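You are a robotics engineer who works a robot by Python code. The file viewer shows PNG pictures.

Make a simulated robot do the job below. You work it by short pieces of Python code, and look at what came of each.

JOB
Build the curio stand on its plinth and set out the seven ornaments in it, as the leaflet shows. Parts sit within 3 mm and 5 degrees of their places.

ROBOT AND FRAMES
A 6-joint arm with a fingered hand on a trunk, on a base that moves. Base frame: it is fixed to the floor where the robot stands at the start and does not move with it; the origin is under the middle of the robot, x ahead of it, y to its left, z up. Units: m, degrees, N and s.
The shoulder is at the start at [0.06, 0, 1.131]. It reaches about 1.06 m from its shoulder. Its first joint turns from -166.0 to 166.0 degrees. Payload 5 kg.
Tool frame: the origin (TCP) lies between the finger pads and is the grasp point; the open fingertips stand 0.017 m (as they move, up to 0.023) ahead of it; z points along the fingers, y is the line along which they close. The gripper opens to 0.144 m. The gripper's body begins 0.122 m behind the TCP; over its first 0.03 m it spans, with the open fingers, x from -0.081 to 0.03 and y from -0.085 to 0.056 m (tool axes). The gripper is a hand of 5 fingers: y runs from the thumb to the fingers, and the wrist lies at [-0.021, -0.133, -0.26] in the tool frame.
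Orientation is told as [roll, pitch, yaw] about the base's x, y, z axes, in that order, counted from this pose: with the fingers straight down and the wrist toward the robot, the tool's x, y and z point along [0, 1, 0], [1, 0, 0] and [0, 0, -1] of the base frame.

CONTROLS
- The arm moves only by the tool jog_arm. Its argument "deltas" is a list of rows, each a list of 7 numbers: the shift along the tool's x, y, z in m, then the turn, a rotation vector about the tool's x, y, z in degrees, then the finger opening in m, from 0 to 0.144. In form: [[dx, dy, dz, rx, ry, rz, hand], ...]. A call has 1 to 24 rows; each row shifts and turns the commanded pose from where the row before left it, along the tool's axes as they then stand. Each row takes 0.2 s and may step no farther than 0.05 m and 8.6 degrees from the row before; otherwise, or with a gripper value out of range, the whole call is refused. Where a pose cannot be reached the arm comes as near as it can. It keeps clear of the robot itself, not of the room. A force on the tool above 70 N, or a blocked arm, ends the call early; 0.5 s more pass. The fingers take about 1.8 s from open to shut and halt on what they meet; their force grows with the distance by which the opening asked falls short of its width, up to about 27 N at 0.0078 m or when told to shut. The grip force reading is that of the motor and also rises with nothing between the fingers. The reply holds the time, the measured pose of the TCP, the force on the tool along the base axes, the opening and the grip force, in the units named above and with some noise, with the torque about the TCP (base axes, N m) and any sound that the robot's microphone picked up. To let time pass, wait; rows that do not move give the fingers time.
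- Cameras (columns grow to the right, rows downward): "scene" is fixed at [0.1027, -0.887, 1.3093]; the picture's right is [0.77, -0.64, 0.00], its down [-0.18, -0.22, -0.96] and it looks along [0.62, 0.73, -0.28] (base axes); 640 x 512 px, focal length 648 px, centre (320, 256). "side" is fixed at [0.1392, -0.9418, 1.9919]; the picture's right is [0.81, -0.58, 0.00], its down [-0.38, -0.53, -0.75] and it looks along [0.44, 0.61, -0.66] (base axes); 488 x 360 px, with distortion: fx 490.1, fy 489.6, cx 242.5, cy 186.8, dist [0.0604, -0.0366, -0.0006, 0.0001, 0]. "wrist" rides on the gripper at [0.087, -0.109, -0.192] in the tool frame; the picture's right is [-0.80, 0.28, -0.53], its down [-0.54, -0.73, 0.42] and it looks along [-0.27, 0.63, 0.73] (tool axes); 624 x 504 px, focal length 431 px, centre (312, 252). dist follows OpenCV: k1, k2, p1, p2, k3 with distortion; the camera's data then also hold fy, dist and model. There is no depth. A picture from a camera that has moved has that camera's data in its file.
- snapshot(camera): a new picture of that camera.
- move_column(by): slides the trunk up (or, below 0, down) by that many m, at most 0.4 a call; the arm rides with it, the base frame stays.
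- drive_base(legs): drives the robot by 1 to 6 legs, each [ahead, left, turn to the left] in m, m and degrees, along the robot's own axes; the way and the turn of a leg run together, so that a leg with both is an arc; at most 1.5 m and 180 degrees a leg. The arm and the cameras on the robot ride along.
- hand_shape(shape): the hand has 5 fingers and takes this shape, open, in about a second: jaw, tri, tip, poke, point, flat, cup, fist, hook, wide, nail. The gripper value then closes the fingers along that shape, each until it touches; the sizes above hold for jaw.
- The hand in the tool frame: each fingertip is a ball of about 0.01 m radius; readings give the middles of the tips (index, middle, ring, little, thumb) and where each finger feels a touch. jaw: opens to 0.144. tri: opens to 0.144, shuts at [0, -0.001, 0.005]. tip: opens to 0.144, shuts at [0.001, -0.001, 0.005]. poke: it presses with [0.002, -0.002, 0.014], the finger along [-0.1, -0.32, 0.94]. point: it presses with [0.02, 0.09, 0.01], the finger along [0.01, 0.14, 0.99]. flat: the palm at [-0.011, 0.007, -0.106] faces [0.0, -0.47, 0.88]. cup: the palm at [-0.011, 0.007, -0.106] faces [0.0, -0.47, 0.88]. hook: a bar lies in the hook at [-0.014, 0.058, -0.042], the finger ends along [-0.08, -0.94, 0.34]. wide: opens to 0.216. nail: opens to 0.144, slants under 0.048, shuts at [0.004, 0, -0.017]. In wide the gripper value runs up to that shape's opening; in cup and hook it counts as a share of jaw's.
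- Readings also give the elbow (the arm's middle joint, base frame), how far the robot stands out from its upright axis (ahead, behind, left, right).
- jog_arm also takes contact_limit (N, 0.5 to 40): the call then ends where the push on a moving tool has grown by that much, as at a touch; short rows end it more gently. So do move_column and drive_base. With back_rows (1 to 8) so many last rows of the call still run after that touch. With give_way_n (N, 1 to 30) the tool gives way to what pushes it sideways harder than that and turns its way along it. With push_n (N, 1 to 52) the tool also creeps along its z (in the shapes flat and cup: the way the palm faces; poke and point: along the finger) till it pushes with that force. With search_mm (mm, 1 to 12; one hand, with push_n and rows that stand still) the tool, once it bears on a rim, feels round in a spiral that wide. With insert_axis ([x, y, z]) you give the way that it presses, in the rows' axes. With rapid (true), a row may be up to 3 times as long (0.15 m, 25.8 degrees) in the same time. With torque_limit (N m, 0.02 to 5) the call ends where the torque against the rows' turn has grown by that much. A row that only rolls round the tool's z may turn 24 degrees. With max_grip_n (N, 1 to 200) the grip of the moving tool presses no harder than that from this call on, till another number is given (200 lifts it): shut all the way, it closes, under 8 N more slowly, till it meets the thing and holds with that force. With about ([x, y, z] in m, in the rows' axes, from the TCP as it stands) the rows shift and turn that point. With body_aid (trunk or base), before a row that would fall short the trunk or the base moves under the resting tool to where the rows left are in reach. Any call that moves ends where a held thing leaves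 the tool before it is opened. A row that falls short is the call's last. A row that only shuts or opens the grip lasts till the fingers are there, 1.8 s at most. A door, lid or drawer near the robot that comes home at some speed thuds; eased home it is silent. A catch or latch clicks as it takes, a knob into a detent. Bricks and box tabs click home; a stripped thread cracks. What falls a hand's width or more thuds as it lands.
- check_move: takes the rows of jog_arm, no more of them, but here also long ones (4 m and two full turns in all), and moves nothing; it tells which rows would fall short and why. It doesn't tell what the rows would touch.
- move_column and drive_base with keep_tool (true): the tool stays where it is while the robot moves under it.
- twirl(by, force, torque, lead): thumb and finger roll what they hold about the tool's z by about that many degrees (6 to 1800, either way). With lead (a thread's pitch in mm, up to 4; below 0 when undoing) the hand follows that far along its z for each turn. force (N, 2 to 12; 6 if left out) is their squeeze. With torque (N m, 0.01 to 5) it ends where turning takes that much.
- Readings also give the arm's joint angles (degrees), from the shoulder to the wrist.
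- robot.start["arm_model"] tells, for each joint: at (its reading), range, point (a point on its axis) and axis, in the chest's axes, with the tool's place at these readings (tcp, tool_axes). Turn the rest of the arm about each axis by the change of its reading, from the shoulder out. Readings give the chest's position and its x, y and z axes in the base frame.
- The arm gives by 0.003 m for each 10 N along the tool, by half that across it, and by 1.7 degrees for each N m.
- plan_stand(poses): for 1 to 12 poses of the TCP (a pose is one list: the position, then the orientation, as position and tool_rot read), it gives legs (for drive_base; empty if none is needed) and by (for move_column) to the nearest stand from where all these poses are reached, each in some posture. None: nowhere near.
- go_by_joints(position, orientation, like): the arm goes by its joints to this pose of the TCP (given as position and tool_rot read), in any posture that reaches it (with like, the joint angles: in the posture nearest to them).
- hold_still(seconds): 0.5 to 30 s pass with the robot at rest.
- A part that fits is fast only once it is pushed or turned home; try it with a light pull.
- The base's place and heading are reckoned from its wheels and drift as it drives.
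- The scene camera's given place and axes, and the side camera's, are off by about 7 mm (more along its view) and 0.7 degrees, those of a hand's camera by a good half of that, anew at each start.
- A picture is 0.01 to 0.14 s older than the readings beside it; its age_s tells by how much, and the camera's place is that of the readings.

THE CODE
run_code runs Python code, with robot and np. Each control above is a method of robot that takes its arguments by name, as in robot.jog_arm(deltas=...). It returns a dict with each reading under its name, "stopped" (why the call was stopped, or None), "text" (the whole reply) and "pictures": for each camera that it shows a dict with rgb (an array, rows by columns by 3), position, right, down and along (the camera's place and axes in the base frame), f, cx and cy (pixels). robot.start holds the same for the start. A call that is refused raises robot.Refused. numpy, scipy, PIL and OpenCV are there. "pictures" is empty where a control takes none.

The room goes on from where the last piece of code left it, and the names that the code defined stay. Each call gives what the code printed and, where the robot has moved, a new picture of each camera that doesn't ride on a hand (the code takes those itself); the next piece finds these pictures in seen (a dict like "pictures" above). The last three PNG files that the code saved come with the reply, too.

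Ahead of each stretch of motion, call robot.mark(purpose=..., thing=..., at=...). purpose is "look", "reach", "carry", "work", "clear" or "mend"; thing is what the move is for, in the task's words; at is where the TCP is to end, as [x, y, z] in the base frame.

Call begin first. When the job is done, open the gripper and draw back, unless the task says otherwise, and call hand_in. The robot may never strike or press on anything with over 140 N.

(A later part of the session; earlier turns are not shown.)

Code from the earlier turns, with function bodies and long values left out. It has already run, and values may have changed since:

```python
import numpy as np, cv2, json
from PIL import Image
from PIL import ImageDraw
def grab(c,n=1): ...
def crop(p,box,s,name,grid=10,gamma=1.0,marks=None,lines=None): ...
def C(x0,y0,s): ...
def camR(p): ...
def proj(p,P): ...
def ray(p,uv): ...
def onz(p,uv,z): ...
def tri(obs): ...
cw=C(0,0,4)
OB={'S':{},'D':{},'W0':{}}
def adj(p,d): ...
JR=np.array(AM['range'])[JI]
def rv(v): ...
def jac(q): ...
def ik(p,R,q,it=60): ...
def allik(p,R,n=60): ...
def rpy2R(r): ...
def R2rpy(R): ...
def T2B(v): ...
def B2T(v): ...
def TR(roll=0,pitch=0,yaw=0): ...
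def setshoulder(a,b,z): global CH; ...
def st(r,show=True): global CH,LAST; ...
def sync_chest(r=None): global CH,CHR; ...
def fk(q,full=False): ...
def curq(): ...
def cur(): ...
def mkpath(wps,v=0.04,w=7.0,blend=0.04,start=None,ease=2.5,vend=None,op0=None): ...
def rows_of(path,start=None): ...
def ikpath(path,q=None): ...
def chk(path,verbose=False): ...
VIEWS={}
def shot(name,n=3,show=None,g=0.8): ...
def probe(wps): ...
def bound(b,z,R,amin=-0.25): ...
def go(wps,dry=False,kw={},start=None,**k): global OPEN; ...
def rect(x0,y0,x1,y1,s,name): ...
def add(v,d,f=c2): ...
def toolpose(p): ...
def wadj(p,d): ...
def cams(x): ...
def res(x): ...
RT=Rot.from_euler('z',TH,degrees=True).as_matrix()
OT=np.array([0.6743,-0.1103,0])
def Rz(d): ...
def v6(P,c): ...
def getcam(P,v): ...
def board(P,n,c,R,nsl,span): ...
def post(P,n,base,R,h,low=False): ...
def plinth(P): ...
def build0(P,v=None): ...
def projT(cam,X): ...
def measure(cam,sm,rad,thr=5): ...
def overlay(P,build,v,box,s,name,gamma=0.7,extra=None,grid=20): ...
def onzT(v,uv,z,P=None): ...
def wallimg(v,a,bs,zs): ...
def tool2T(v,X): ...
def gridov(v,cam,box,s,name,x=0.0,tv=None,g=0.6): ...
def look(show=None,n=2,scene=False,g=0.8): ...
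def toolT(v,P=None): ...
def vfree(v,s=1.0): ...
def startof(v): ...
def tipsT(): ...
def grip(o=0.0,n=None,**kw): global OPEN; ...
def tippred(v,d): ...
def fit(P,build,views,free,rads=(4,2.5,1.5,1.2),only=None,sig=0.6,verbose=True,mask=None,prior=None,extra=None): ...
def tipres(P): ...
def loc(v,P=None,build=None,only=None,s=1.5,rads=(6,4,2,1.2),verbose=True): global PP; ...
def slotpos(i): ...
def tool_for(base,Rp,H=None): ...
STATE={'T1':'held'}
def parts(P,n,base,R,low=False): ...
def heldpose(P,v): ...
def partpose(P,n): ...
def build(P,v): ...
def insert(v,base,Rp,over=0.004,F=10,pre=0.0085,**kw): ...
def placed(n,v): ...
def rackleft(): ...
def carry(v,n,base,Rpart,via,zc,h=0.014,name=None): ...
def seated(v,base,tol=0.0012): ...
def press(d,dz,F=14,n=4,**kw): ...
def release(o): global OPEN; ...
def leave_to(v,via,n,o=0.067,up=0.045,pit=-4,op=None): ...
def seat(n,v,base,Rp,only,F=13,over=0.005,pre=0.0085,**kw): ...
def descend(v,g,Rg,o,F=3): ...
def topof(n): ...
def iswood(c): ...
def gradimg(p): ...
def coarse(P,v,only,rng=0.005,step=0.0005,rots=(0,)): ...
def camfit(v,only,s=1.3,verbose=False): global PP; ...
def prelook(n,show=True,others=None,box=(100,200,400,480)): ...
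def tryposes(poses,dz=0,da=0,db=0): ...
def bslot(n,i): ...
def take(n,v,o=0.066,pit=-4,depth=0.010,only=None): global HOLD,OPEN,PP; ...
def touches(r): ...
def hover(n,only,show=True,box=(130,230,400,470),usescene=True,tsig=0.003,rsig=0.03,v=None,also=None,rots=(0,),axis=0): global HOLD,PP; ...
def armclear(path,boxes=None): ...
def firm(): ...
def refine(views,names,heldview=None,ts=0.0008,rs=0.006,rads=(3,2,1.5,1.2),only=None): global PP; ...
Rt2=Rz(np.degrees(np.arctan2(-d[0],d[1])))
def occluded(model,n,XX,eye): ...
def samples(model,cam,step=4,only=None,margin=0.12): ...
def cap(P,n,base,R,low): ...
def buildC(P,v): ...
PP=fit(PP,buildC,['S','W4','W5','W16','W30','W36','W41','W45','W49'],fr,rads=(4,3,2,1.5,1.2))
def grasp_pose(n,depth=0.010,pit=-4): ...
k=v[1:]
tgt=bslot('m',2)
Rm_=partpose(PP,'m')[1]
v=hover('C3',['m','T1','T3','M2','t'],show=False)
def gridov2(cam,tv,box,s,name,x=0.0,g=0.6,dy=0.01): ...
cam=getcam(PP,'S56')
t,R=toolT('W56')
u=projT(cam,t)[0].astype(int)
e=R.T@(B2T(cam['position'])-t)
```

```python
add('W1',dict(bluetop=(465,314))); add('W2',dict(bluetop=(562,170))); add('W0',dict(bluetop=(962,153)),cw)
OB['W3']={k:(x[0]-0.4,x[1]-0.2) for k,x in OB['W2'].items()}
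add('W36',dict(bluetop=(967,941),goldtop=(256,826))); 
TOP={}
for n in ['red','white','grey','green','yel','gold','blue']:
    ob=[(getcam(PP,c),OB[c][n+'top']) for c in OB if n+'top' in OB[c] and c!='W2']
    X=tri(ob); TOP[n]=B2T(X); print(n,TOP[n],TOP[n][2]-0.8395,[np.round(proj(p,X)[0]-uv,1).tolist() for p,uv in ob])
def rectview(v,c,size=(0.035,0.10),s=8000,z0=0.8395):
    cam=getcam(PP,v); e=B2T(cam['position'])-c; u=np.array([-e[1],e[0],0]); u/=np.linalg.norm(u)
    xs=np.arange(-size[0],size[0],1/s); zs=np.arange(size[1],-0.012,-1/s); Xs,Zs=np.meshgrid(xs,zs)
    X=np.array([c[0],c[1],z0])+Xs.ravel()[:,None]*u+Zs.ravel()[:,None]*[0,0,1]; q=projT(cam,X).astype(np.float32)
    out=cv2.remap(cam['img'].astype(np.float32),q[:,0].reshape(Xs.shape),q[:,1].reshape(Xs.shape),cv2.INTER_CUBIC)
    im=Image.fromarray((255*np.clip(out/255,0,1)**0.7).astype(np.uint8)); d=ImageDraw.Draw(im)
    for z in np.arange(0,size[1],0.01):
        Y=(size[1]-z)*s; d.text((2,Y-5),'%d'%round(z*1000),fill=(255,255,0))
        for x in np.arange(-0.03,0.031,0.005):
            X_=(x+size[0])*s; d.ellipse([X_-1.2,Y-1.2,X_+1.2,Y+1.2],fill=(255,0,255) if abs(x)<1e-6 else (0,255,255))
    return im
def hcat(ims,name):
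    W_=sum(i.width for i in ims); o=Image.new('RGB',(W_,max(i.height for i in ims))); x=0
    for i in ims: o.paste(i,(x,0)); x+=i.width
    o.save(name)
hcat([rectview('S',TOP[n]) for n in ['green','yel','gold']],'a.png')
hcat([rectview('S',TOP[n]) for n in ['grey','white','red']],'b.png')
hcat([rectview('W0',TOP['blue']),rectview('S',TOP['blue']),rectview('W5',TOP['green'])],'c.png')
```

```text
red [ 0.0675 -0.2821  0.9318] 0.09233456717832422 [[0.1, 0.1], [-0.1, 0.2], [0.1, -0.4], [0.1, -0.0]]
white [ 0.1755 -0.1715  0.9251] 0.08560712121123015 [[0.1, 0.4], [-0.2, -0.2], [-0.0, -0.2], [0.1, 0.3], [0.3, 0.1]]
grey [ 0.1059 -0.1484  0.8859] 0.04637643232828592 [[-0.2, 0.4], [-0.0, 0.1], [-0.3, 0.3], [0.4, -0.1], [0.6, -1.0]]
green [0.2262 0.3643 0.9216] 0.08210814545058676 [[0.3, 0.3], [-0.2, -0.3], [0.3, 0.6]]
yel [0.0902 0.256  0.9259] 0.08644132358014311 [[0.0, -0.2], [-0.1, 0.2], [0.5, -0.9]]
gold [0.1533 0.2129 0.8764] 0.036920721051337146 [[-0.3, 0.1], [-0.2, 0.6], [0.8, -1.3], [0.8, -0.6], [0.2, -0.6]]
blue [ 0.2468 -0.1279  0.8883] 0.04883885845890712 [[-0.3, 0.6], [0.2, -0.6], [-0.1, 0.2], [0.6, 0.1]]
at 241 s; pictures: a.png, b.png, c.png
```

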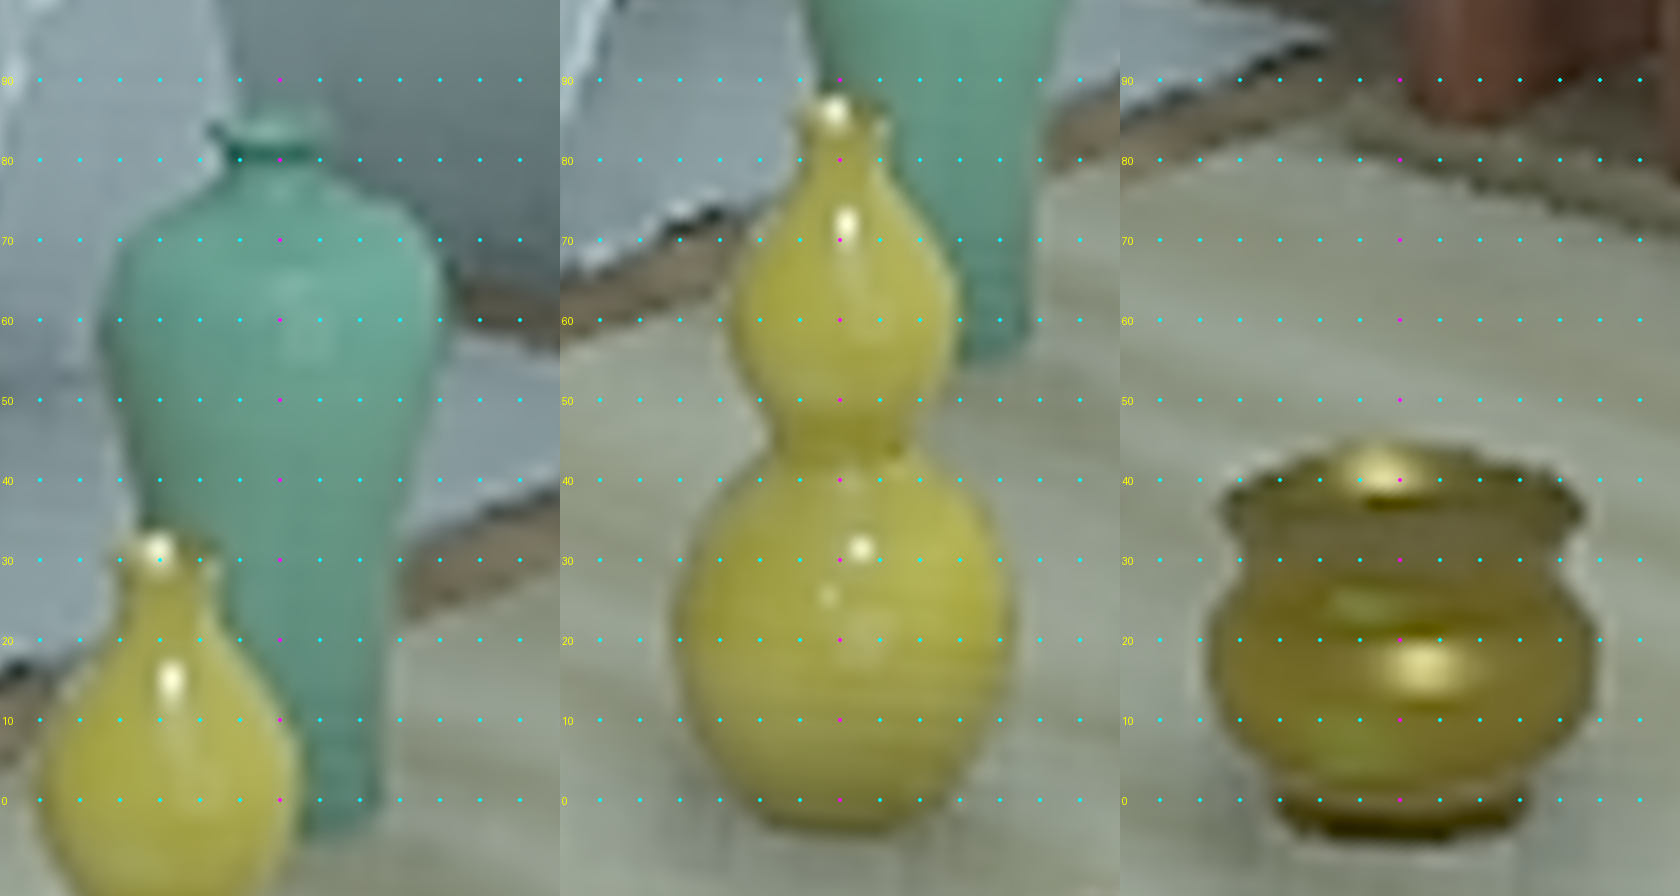

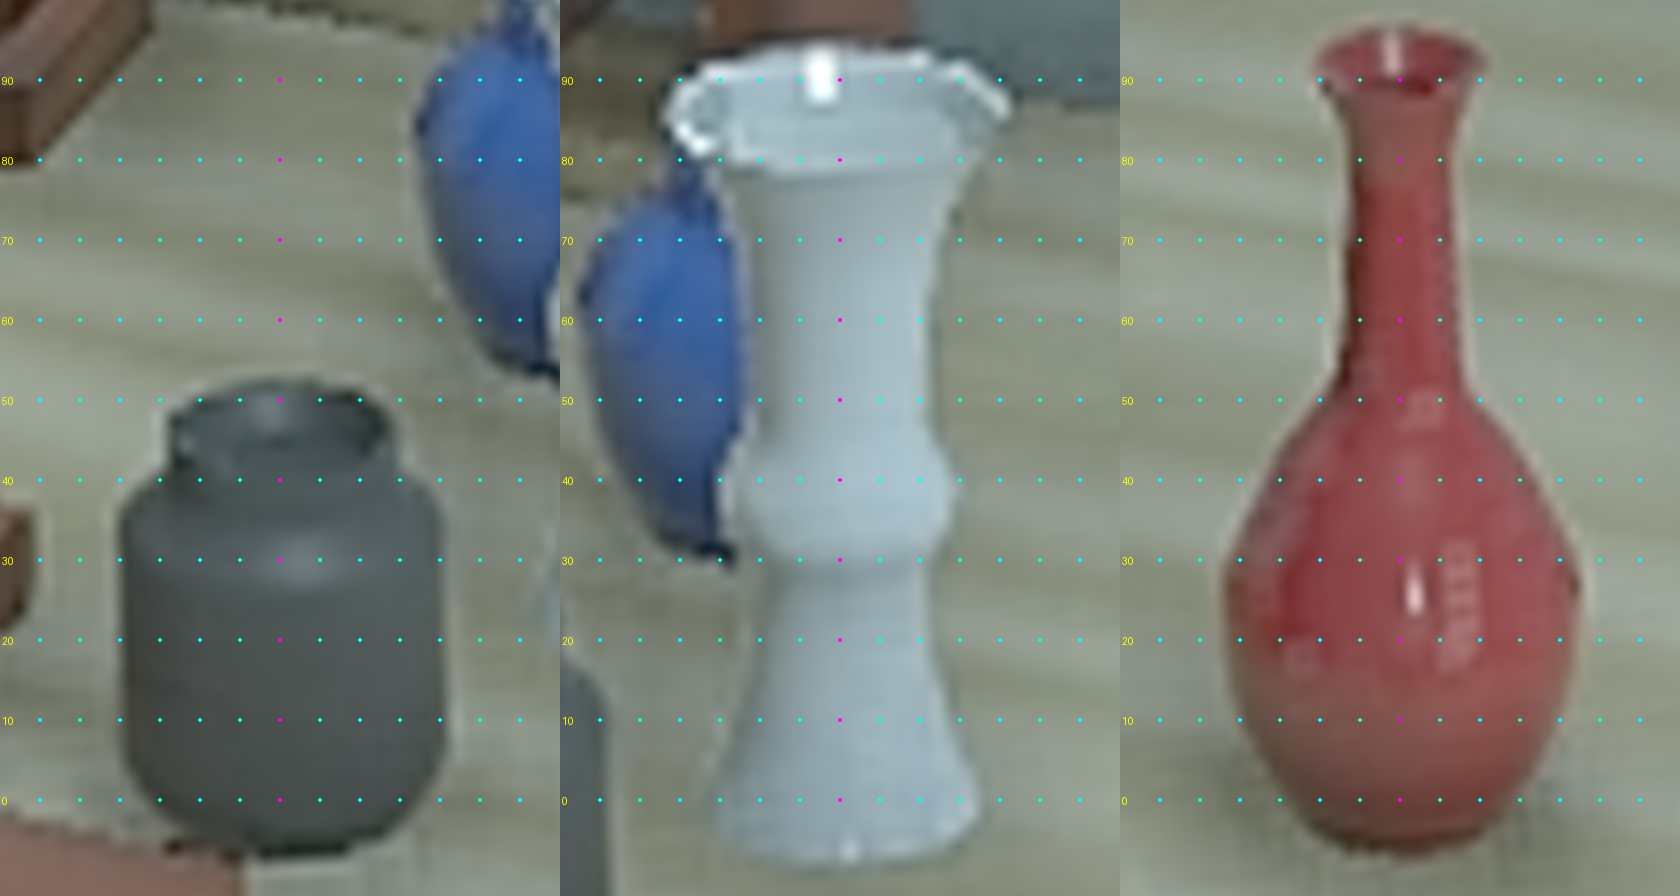

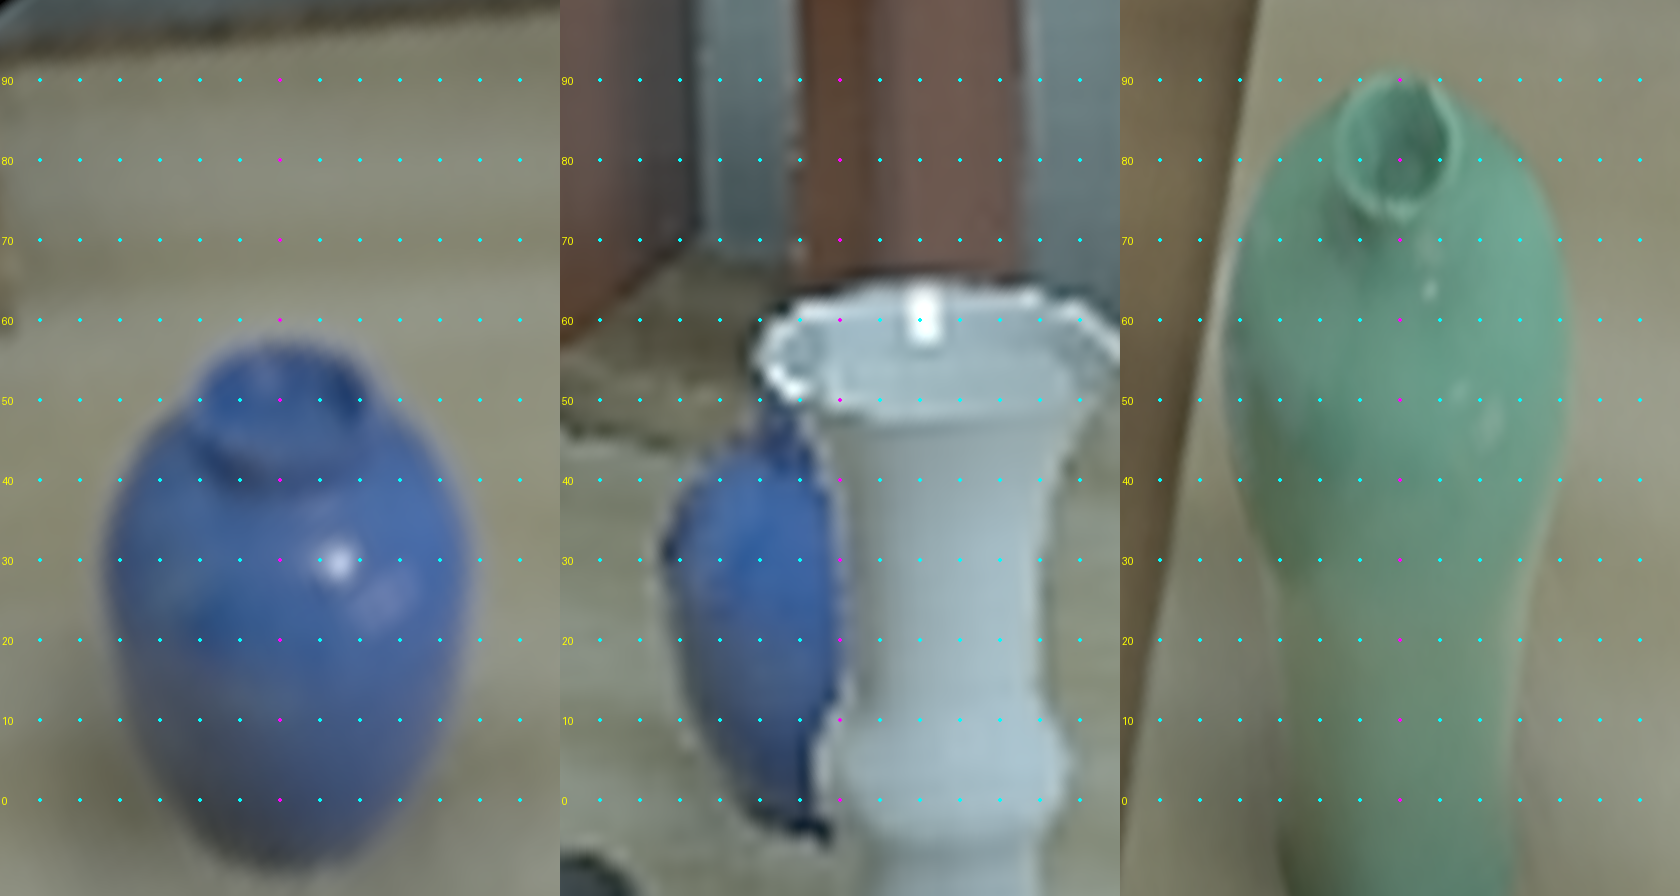

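```python
ps=grab('scene',3); Image.fromarray(ps['rgb']).resize((1280,1024),Image.BICUBIC).save('sc.png')
pd=grab('side',3); Image.fromarray(pd['rgb']).resize((1220,900),Image.BICUBIC).save('sd.png')
print(JR)
```

```text
[[-164.  164.]
 [ -84.  118.]
 [   2.  147.]
 [-164.  164.]
 [-164.  164.]
 [-172.  172.]]
at 241 s; pictures: sc.png, sd.png
```

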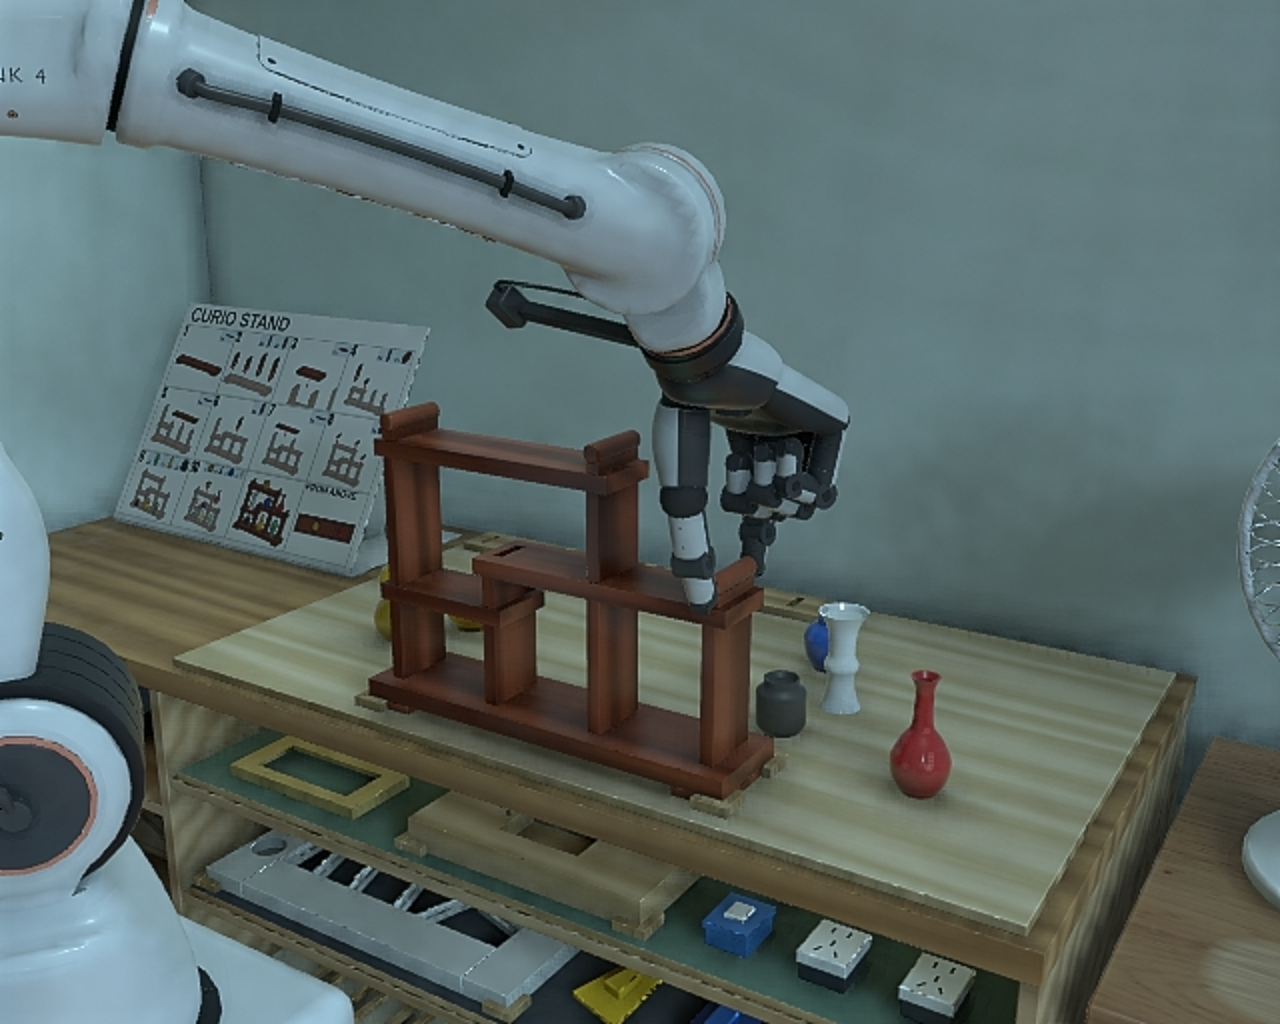

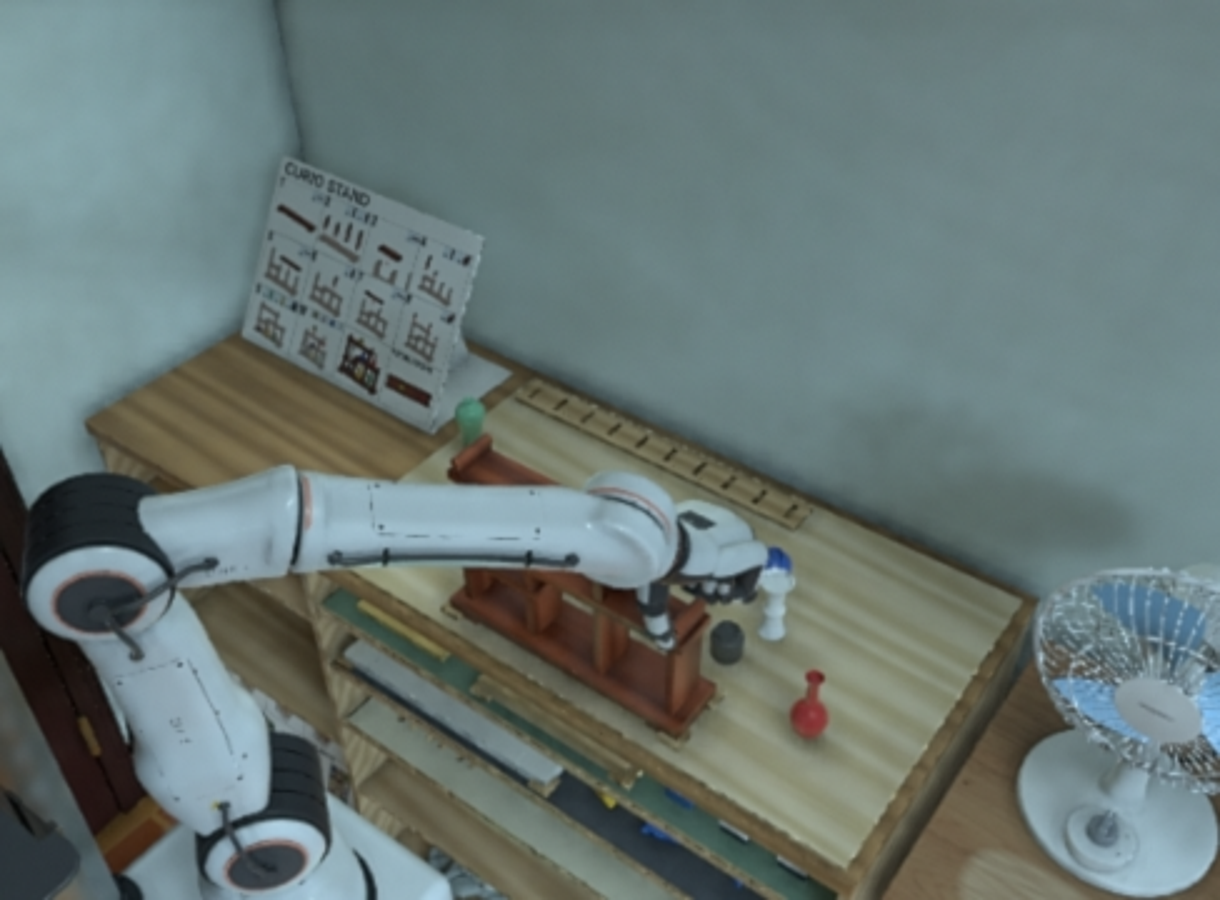

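```python
PROF={'green':[(0,14),(10,13.5),(20,13.7),(30,15),(45,18.5),(58,22),(68,20),(75,12),(79,6.5),(83,8)],
'yel':[(0,12),(5,16.5),(12,20),(22,21.5),(33,19),(41,13),(45,8.5),(50,11),(61,14.5),(70,11),(79,5.5),(86,6)],
'gold':[(0,16),(3,16),(8,21),(18,24.5),(29,20),(37,22.5)],
'grey':[(0,16),(6,20),(35,20),(40,14.5),(46,14.5)],
'white':[(0,17),(15,12.5),(29,10.5),(37,14.5),(47,11),(60,11),(72,13),(80,16.5),(86,21.5)],
'red':[(0,12.5),(8,18),(25,22),(38,18),(52,8),(65,6.5),(82,6.5),(92,10.5)],
'blue':[(0,12.5),(10,19),(20,22),(30,23),(40,19),(45,11.5),(49,11.5)]}
PROF={k:np.array(p)/1000 for k,p in PROF.items()}
ZM=0.8395
ORN={k:np.array([t[0],t[1],ZM]) for k,t in TOP.items()}
def hand(o):
    D=(o+0.021)/2-0.0235; S=[]; N=[]
    def cap(name,pts,step=0.005):
        for (a,ra),(b,rb) in zip(pts[:-1],pts[1:]):
            a=np.array(a);b=np.array(b); n=max(2,int(np.linalg.norm(b-a)/max(step,ra*0.45))+1)
            for u in np.linspace(0,1,n): S.append(np.r_[a+(b-a)*u,ra+(rb-ra)*u]); N.append(name)
    cap('ttip',[((-0.001,-0.024-D,0.005),0.0105),((0,-0.037-0.82*D,-0.027),0.0125)])
    cap('thumb',[((0,-0.037-0.82*D,-0.027),0.0125),((0.006,-0.051-0.37*D,-0.072),0.016),((0.012,-0.038,-0.125),0.021)])
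    cap('itip',[((0,0.023+D,0.006),0.010),((0.003,0.035+0.78*D,-0.017),0.010)])
    cap('index',[((0.003,0.035+0.78*D,-0.017),0.010),((0.006,0.049+0.42*D,-0.046),0.0105),((0.012,0.046,-0.105),0.0125)])
    cap('mid',[((-0.012,0.047,-0.105),0.012),((-0.014,0.047,-0.045),0.011),((-0.013,0.005,-0.046),0.0105),((-0.012,-0.004,-0.083),0.01)])
    cap('ring',[((-0.036,0.045,-0.105),0.012),((-0.04,0.033,-0.051),0.011),((-0.038,-0.003,-0.06),0.0105),((-0.036,-0.006,-0.093),0.01)])
    cap('little',[((-0.06,0.04,-0.11),0.012),((-0.07,0.018,-0.068),0.011),((-0.06,-0.008,-0.075),0.01),((-0.053,-0.007,-0.10),0.01)])
    for x in (0.008,-0.025,-0.058): cap('palm',[((x,0.034,-0.115),0.022),((x*0.8-0.004,-0.035,-0.16),0.024)])
    cap('wrist',[((-0.021,-0.045,-0.172),0.042),((-0.021,-0.133,-0.26),0.05)]); S.append(np.array([-0.021,-0.133,-0.26,0.062])); N.append('wrist')
    cap('cam',[((0.02,-0.07,-0.19),0.012),((0.085,-0.112,-0.20),0.012)]); S.append(np.array([0.09,-0.116,-0.20,0.024])); N.append('cam')
    return np.array(S),np.array(N)
def SG(hd,th,roll=0):
    "side grip, table frame: heading hd (deg left of +a), fingers th below level, thumb left; roll about the fingers"
    h,t=np.radians([hd,th]); z=np.array([np.cos(h)*np.cos(t),np.sin(h)*np.cos(t),-np.sin(t)]); y=np.array([np.sin(h),-np.cos(h),0]); x=np.cross(y,z)
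    return np.stack([x,y,z],1)@rv(np.array([0,0,np.radians(roll)]))
print(SG(0,90).round(2), (RT.T@TR(0,0,-90)).round(2))
cam=getcam(PP,'S72'); cam=dict(cam); t,R=toolT('W72'); S,N=hand(0.0512); X=t+S[:,:3]@R.T
box=(230,60,450,320); s=4.5
im=crop(cam,box,s,'a.png',grid=0,gamma=0.7); d=ImageDraw.Draw(im); q=projT(cam,X); dist=(X@RT.T+OT-cam['position'])@cam['along']
for (u,w),r,z in list(zip(q,S[:,3],dist))[::2]:
    U=(u-box[0])*s+(s-1)/2; W=(w-box[1])*s+(s-1)/2; rr=r*648/z*s; d.ellipse([U-rr,W-rr,U+rr,W+rr],outline=(0,255,255))
im.save('a.png')
print({n:(m[0].round(4).tolist(),m[1].round(4).tolist(),m[3]) for n,m in build(PP,'W0').items()})
p,R,pts,axs=fk(curq(),True); print(np.array([B2T(x) for x in pts]).round(3))
```

```text
[[ 1.  0.  0.]
 [ 0. -1.  0.]
 [ 0.  0. -1.]] [[ 1.  0.  0.]
 [ 0. -1.  0.]
 [ 0.  0. -1.]]
{'p': ([0.0023, -0.0017, 0.8559], [0.0418, 0.1716, 0.0077], 'box'), 'p.s0': ([0.0025, 0.1484, 0.8636], [0.0154, 0.0043, 0.0], 'slot'), 'p.s1': ([0.0024, 0.0484, 0.8636], [0.0154, 0.0043, 0.0], 'slot'), 'p.s2': ([0.0022, -0.0517, 0.8636], [0.0154, 0.0043, 0.0], 'slot'), 'p.s3': ([0.002, -0.1517, 0.8636], [0.0154, 0.0043, 0.0], 'slot'), 'm': ([0.0007, -0.0526, 0.9817], [0.0298, 0.1138, 0.0063], 'box'), 'm.s0': ([0.0005, 0.0474, 0.9882], [0.0154, 0.0043, 0.0], 'slot'), 'm.s1': ([0.0007, -0.0526, 0.9881], [0.0154, 0.0043, 0.0], 'slot'), 'm.s2': ([0.0009, -0.1526, 0.988], [0.0154, 0.0043, 0.0], 'slot'), 's': ([0.0005, 0.099, 0.9416], [0.0298, 0.0637, 0.0063], 'box'), 's.s0': ([0.0007, 0.149, 0.9483], [0.0154, 0.0043, 0.0], 'slot'), 's.s1': ([0.0003, 0.0489, 0.9476], [0.0154, 0.0043, 0.0], 'slot'), 't': ([0.0023, 0.0473, 1.0651], [0.0298, 0.1138, 0.0063], 'box'), 't.s0': ([0.0027, 0.1473, 1.0715], [0.0154, 0.0043, 0.0], 'slot'), 't.s1': ([0.002, -0.0527, 1.0715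], [0.0154, 0.0043, 0.0], 'slot'), 'T1': ([0.0009, -0.0527, 0.9194], [0.0277, 0.0057, 0.0549], 'box'), 'T1.t': ([0.0011, -0.0527, 0.9769], [0.0148, 0.0039, 0.0026], 'ten'), 'M1': ([0.0018, 0.1483, 0.8987], [0.0277, 0.0057, 0.0348], 'box'), 'M1.t': ([0.0019, 0.1485, 0.9361], [0.0148, 0.0039, 0.0026], 'ten'), 'C1': ([0.0035, 0.1471, 1.0791], [0.0277, 0.0058, 0.0069], 'box'), 'C1.c': ([0.0035, 0.1468, 1.086], [0.0291, 0.0076, 0.0076], 'cyl'), 'S': ([0.0009, 0.0473, 0.9609], [0.0277, 0.0057, 0.0129], 'box'), 'S.t': ([0.0009, 0.0473, 0.9765], [0.0148, 0.0039, 0.0026], 'ten'), 'T2': ([0.0018, 0.1478, 1.0029], [0.0277, 0.0057, 0.0549], 'box'), 'T2.t': ([0.0021, 0.1479, 1.0604], [0.0148, 0.0039, 0.0026], 'ten'), 'C2': ([0.002, -0.0527, 1.079], [0.0277, 0.0058, 0.0069], 'box'), 'C2.c': ([0.002, -0.053, 1.0859], [0.0291, 0.0076, 0.0076], 'cyl'), 'M2': ([0.0014, -0.0527, 1.023], [0.0277, 0.0057, 0.0348], 'box'), 'M2.t': ([0.0014, -0.0528, 1.0603], [0.0148, 0.0039, 0.0026], 'ten'), 'T3': ([0.0021, -0.1518, 0.9189], [0.0277, 0.0057, 0.0549], 'box'), 'T3.t': ([0.002, -0.1518, 0.9764], [0.0148, 0.0039, 0.0026], 'ten'), 'M3': ([0.0005, 0.0472, 0.8992], [0.0277, 0.0057, 0.0348], 'box'), 'M3.t': ([0.0005, 0.0471, 0.9366], [0.0148, 0.0039, 0.0026], 'ten')}
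[[-0.428  0.037  0.819]
 [-0.428  0.037  0.991]
 [-0.469  0.068  1.343]
 [-0.359 -0.013  1.341]
 [-0.146 -0.171  1.256]
 [-0.1   -0.172  1.203]]
at 241 s; pictures: a.png
```

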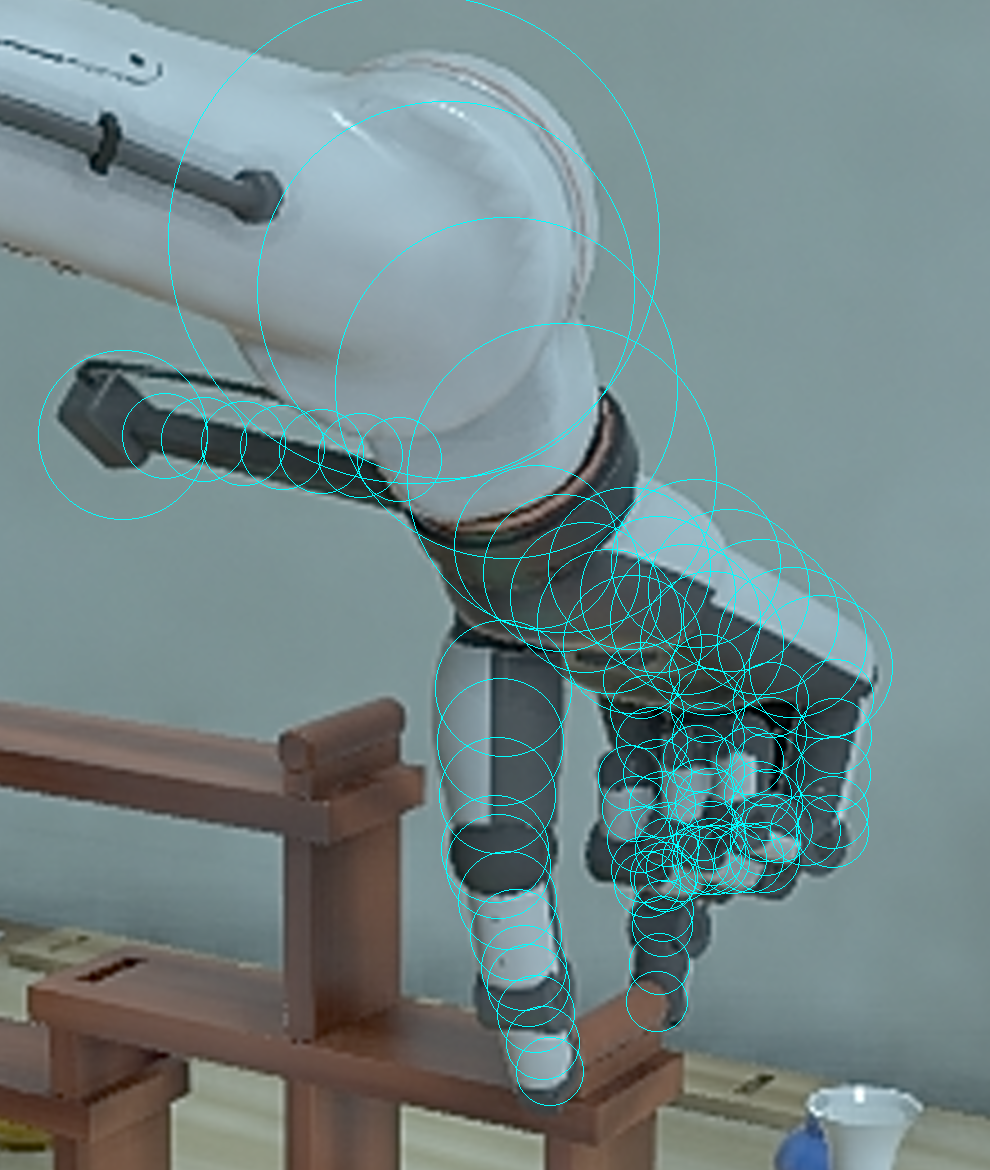

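```python
def envboxes():
    E={n:(m[0],m[1],m[2]) for n,m in build(PP,'W0').items() if m[3] in('box','cyl')}
    E['C3']=(np.array([0.002,-0.153,0.999]),np.array([0.030,0.008,0.011]),np.eye(3))
    E['mat']=(np.array([0.186,0,ZM-0.01]),np.array([0.252,0.42,0.01]),np.eye(3))
    E['table']=(np.array([0.176,0.2,0.6]),np.array([0.262,0.65,0.233]),np.eye(3))
    E['wall']=(np.array([0.538,0,1.]),np.array([0.1,2,1]),np.eye(3))
    E['leaf']=(np.array([0.31,0.62,0.97]),np.array([0.102,0.18,0.135]),np.eye(3))
    E['fan']=(np.array([0.2,-0.75,1.0]),np.array([0.22,0.2,0.35]),np.eye(3))
    return E
ENV=envboxes()
def sdbox(X,b):
    q=np.abs((X-b[0])@b[2])-b[1]; return np.linalg.norm(np.maximum(q,0),axis=1)+np.minimum(q.max(1),0)
_PD={}
for k,p in PROF.items():
    hs=np.arange(0,p[-1,0]+1e-9,0.001); rs=np.interp(hs,p[:,0],p[:,1])
    _PD[k]=np.vstack([np.c_[hs,rs],np.c_[np.full(8,hs[-1]),np.linspace(0,rs[-1],8)],np.c_[np.zeros(8),np.linspace(0,rs[0],8)]])
def sdorn(X,k,c):
    h=X[:,2]-c[2]; r=np.linalg.norm(X[:,:2]-c[:2],axis=1); P_=_PD[k]
    d=np.sqrt(((h[:,None]-P_[:,0])**2+(r[:,None]-P_[:,1])**2).min(1))
    ins=(h>0)&(h<PROF[k][-1,0])&(r<np.interp(h,PROF[k][:,0],PROF[k][:,1])); return np.where(ins,-d,d)
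def ornpts(k):
    P_=_PD[k][::3]; an=np.linspace(0,2*np.pi,17)[:-1]
    return np.array([[r*np.cos(a),r*np.sin(a),h] for h,r in P_ for a in an])
_HC={}
def clr(t,R,o,tgt=None,orn=None,n=3,raw=False):
    "clearances (mm) of the hand at table pose; tgt: the ornament the tips may touch"
    ko=round(o,3)
    if ko not in _HC: _HC[ko]=hand(ko)
    S,N=_HC[ko]; X=np.array(t)+S[:,:3]@R.T; out=[]
    for k,b in ENV.items():
        d=sdbox(X,b)-S[:,3]; i=d.argmin(); out.append((round(d[i]*1000,1),str(N[i]),k))
    for k,c in (ORN if orn is None else orn).items():
        if c is None: continue
        if np.linalg.norm(c-t)>0.4: continue
        m=np.ones(len(S),bool) if k!=tgt else ~np.isin(N,['ttip','itip'])
        d=sdorn(X[m],k,c)-S[m,3]; i=d.argmin(); out.append((round(d[i]*1000,1),str(N[m][i]),k))
    out.sort(); return out[0][0] if raw else [(float(a),b,c) for a,b,c in out[:n]]
def gopen(k,h):
    "opening at which both tip balls touch, centres at height h"
    ys=np.arange(0.01,0.045,0.00025); d=sdorn(np.c_[0*ys,ys,0*ys+h],k,np.zeros(3)); return 2*ys[np.argmax(d>0.0095)]-0.021
def tcp(c,h,R): return np.array(c)+[0,0,h]-0.005*R[:,2]
ZP=0.8636
TGT={'grey':np.array([0.0015,0.098,ZP]),'yel':np.array([0.0015,-0.002,ZP]),'green':np.array([0.0015,-0.102,ZP]),'white':np.array([0.001,0.099,0.9479]),'blue':np.array([0.001,-0.0025,0.988]),'red':np.array([0.001,-0.1025,0.988]),'gold':np.array([0.002,0.0475,1.0714])}
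for k,hs in [('yel',(0.022,0.047,0.061)),('green',(0.02,0.03,0.058)),('grey',(0.02,0.028))]:
  for h in hs:
    o=gopen(k,h); print(k,h,'open',round(o,4))
    for th in (15,25,35,45,55):
        best=None
        for a in np.arange(0.002,-0.04,-0.002):
            res=[]
            for hd in (-10,-5,0,5,10):
                R=SG(hd,th); c=np.array([a,TGT[k][1],ZP]); res.append((clr(tcp(c,h,R),R,o+0.008,k,{k:c},raw=True),hd))
            if max(res)[0]>=3.5: best=(a,max(res)[1]); break
        R=SG(35,th); pk=clr(tcp(ORN[k],h,R),R,o+0.015,k,{k:ORN[k]},n=1)
        if best:
            R=SG(best[1],th); c=np.array([best[0],TGT[k][1],ZP]); print('   th',th,'a %.3f hd %d'%best,clr(tcp(c,h,R),R,o+0.008,k,{k:c}),'pick',pk)
        else:
            R=SG(0,th); c=np.array([-0.026,TGT[k][1],ZP]); print('   th',th,'none',clr(tcp(c,h,R),R,o+0.008,k,{k:c}),'pick',pk)
```

```text
yel 0.022 open 0.041
   th 15 none [(-3.3, 'ttip', 'M3'), (-1.4, 'itip', 'T1'), (10.5, 'ttip', 'p')] pick [(-31.2, 'little', 'table')]
   th 25 none [(-3.4, 'ttip', 'M3'), (-1.4, 'itip', 'T1'), (10.6, 'ttip', 'p')] pick [(-25.9, 'palm', 'p')]
   th 35 a -0.038 hd 0 [(3.5, 'ttip', 'M3'), (4.5, 'itip', 'T1'), (10.7, 'ttip', 'p')] pick [(-23.3, 'palm', 'M1')]
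   th 45 a -0.038 hd 0 [(3.6, 'ttip', 'M3'), (4.6, 'itip', 'T1'), (10.8, 'ttip', 'p')] pick [(-20.1, 'palm', 'M1')]
   th 55 a -0.038 hd 0 [(3.7, 'ttip', 'M3'), (4.7, 'itip', 'T1'), (10.9, 'ttip', 'p')] pick [(-16.4, 'palm', 's')]
yel 0.047 open 0.02
   th 15 a -0.022 hd 0 [(4.0, 'ttip', 'M3'), (5.4, 'itip', 'T1'), (11.4, 'ttip', 's')] pick [(-24.1, 'palm', 'p')]
   th 25 a -0.022 hd 0 [(3.8, 'ttip', 'M3'), (5.0, 'itip', 'T1'), (8.1, 'ttip', 's')] pick [(-24.2, 'palm', 'M1')]
   th 35 a -0.024 hd 0 [(4.2, 'ttip', 'M3'), (5.2, 'itip', 'T1'), (5.8, 'ttip', 's')] pick [(-23.4, 'palm', 'M1')]
   th 45 a -0.026 hd 0 [(3.7, 'ttip', 's'), (4.5, 'ttip', 'M3'), (5.0, 'itip', 'T1')] pick [(-21.6, 'palm', 's')]
   th 55 a -0.032 hd 0 [(5.1, 'ttip', 's'), (7.1, 'ttip', 'M3'), (7.5, 'itip', 'T1')] pick [(-18.8, 'palm', 's')]
yel 0.061 open 0.027
   th 15 a -0.030 hd 5 [(4.0, 'ttip', 's'), (4.7, 'itip', 'T1'), (5.6, 'ttip', 'M3')] pick [(-22.9, 'palm', 'M1')]
   th 25 a -0.032 hd 5 [(4.6, 'ttip', 's'), (5.5, 'itip', 'T1'), (6.5, 'ttip', 'M3')] pick [(-24.3, 'palm', 'M1')]
   th 35 a -0.032 hd 5 [(3.8, 'ttip', 's'), (5.1, 'itip', 'T1'), (6.5, 'ttip', 'M3')] pick [(-23.4, 'palm', 'M1')]
   th 45 a -0.034 hd 5 [(4.5, 'ttip', 's'), (5.7, 'itip', 'T1'), (7.6, 'ttip', 'M3')] pick [(-26.0, 'palm', 's')]
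   th 55 a -0.034 hd 5 [(3.7, 'ttip', 's'), (4.5, 'itip', 'T1'), (7.7, 'ttip', 'M3')] pick [(-14.1, 'palm', 'T2')]
green 0.02 open 0.026
   th 15 a -0.026 hd 0 [(3.8, 'ttip', 'T1'), (4.9, 'itip', 'T3'), (8.5, 'ttip', 'p')] pick [(-33.2, 'little', 'table')]
   th 25 a -0.026 hd 0 [(3.7, 'ttip', 'T1'), (4.5, 'itip', 'T3'), (8.6, 'ttip', 'p')] pick [(-20.6, 'little', 'mat')]
   th 35 a -0.028 hd 0 [(4.3, 'ttip', 'T1'), (5.1, 'itip', 'T3'), (8.7, 'ttip', 'p')] pick [(-6.5, 'little', 'mat')]
   th 45 a -0.028 hd 0 [(3.8, 'ttip', 'T1'), (4.5, 'itip', 'T3'), (8.8, 'ttip', 'p')] pick [(8.8, 'ttip', 'mat')]
   th 55 a -0.030 hd 0 [(4.2, 'ttip', 'T1'), (4.6, 'itip', 'T3'), (8.1, 'mid', 'green')] pick [(8.1, 'mid', 'green')]
green 0.03 open 0.029
   th 15 a -0.030 hd 0 [(4.2, 'ttip', 'T1'), (5.4, 'itip', 'T3'), (16.6, 'index', 'green')] pick [(-23.2, 'little', 'table')]
   th 25 a -0.030 hd 0 [(4.1, 'ttip', 'T1'), (5.3, 'itip', 'T3'), (14.9, 'index', 'green')] pick [(-13.6, 'little', 'mat')]
   th 35 a -0.030 hd 0 [(3.9, 'ttip', 'T1'), (5.1, 'itip', 'T3'), (13.2, 'index', 'green')] pick [(3.5, 'little', 'mat')]
   th 45 a -0.030 hd 0 [(3.7, 'ttip', 'T1'), (4.6, 'itip', 'T3'), (11.5, 'index', 'green')] pick [(13.1, 'mid', 'green')]
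   th 55 a -0.032 hd 0 [(4.4, 'ttip', 'T1'), (5.1, 'itip', 'T3'), (8.6, 'mid', 'green')] pick [(8.6, 'mid', 'green')]
green 0.058 open 0.042
   th 15 none [(-3.2, 'ttip', 'T1'), (-2.0, 'itip', 'T3'), (18.0, 'index', 'green')] pick [(-1.7, 'little', 'mat')]
   th 25 a -0.038 hd 0 [(3.5, 'ttip', 'T1'), (4.6, 'itip', 'T3'), (18.0, 'index', 'green')] pick [(14.4, 'little', 'mat')]
   th 35 a -0.038 hd 0 [(3.7, 'ttip', 'T1'), (4.7, 'itip', 'T3'), (17.7, 'index', 'green')] pick [(20.2, 'mid', 'green')]
   th 45 a -0.038 hd 0 [(3.8, 'ttip', 'T1'), (4.7, 'itip', 'T3'), (17.4, 'index', 'green')] pick [(20.0, 'index', 'green')]
   th 55 a -0.038 hd 0 [(3.9, 'ttip', 'T1'), (4.9, 'itip', 'T3'), (17.3, 'index', 'green')] pick [(19.8, 'index', 'green')]
grey 0.02 open 0.038
   th 15 a -0.036 hd 0 [(4.4, 'itip', 'M3'), (4.4, 'ttip', 'M1'), (8.5, 'ttip', 'p')] pick [(-33.2, 'little', 'table')]
   th 25 a -0.036 hd 0 [(4.4, 'itip', 'M3'), (4.5, 'ttip', 'M1'), (8.6, 'ttip', 'p')] pick [(-22.1, 'thumb', 'T3')]
   th 35 a -0.036 hd 0 [(4.4, 'itip', 'M3'), (4.6, 'ttip', 'M1'), (8.7, 'ttip', 'p')] pick [(-22.8, 'thumb', 'T3')]
   th 45 a -0.036 hd 0 [(4.5, 'itip', 'M3'), (4.7, 'ttip', 'M1'), (8.8, 'ttip', 'p')] pick [(-23.3, 'thumb', 'T3')]
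   th 55 a -0.036 hd 0 [(4.5, 'itip', 'M3'), (4.8, 'ttip', 'M1'), (8.9, 'ttip', 'p')] pick [(-31.0, 'wrist', 'C3')]
grey 0.028 open 0.038
   th 15 a -0.036 hd 0 [(4.4, 'itip', 'M3'), (4.4, 'ttip', 'M1'), (16.5, 'ttip', 'p')] pick [(-25.2, 'little', 'table')]
   th 25 a -0.036 hd 0 [(4.4, 'itip', 'M3'), (4.5, 'ttip', 'M1'), (16.6, 'ttip', 'p')] pick [(-22.1, 'thumb', 'T3')]
   th 35 a -0.036 hd 0 [(4.5, 'itip', 'M3'), (4.6, 'ttip', 'M1'), (16.7, 'ttip', 'p')] pick [(-22.8, 'thumb', 'T3')]
   th 45 a -0.036 hd 0 [(4.5, 'itip', 'M3'), (4.7, 'ttip', 'M1'), (16.8, 'ttip', 'p')] pick [(-23.3, 'thumb', 'T3')]
   th 55 a -0.036 hd 0 [(4.5, 'itip', 'M3'), (4.8, 'ttip', 'M1'), (15.8, 'index', 's')] pick [(-30.8, 'wrist', 'C3')]
at 241 s; pictures: none, as the robot has not moved
```

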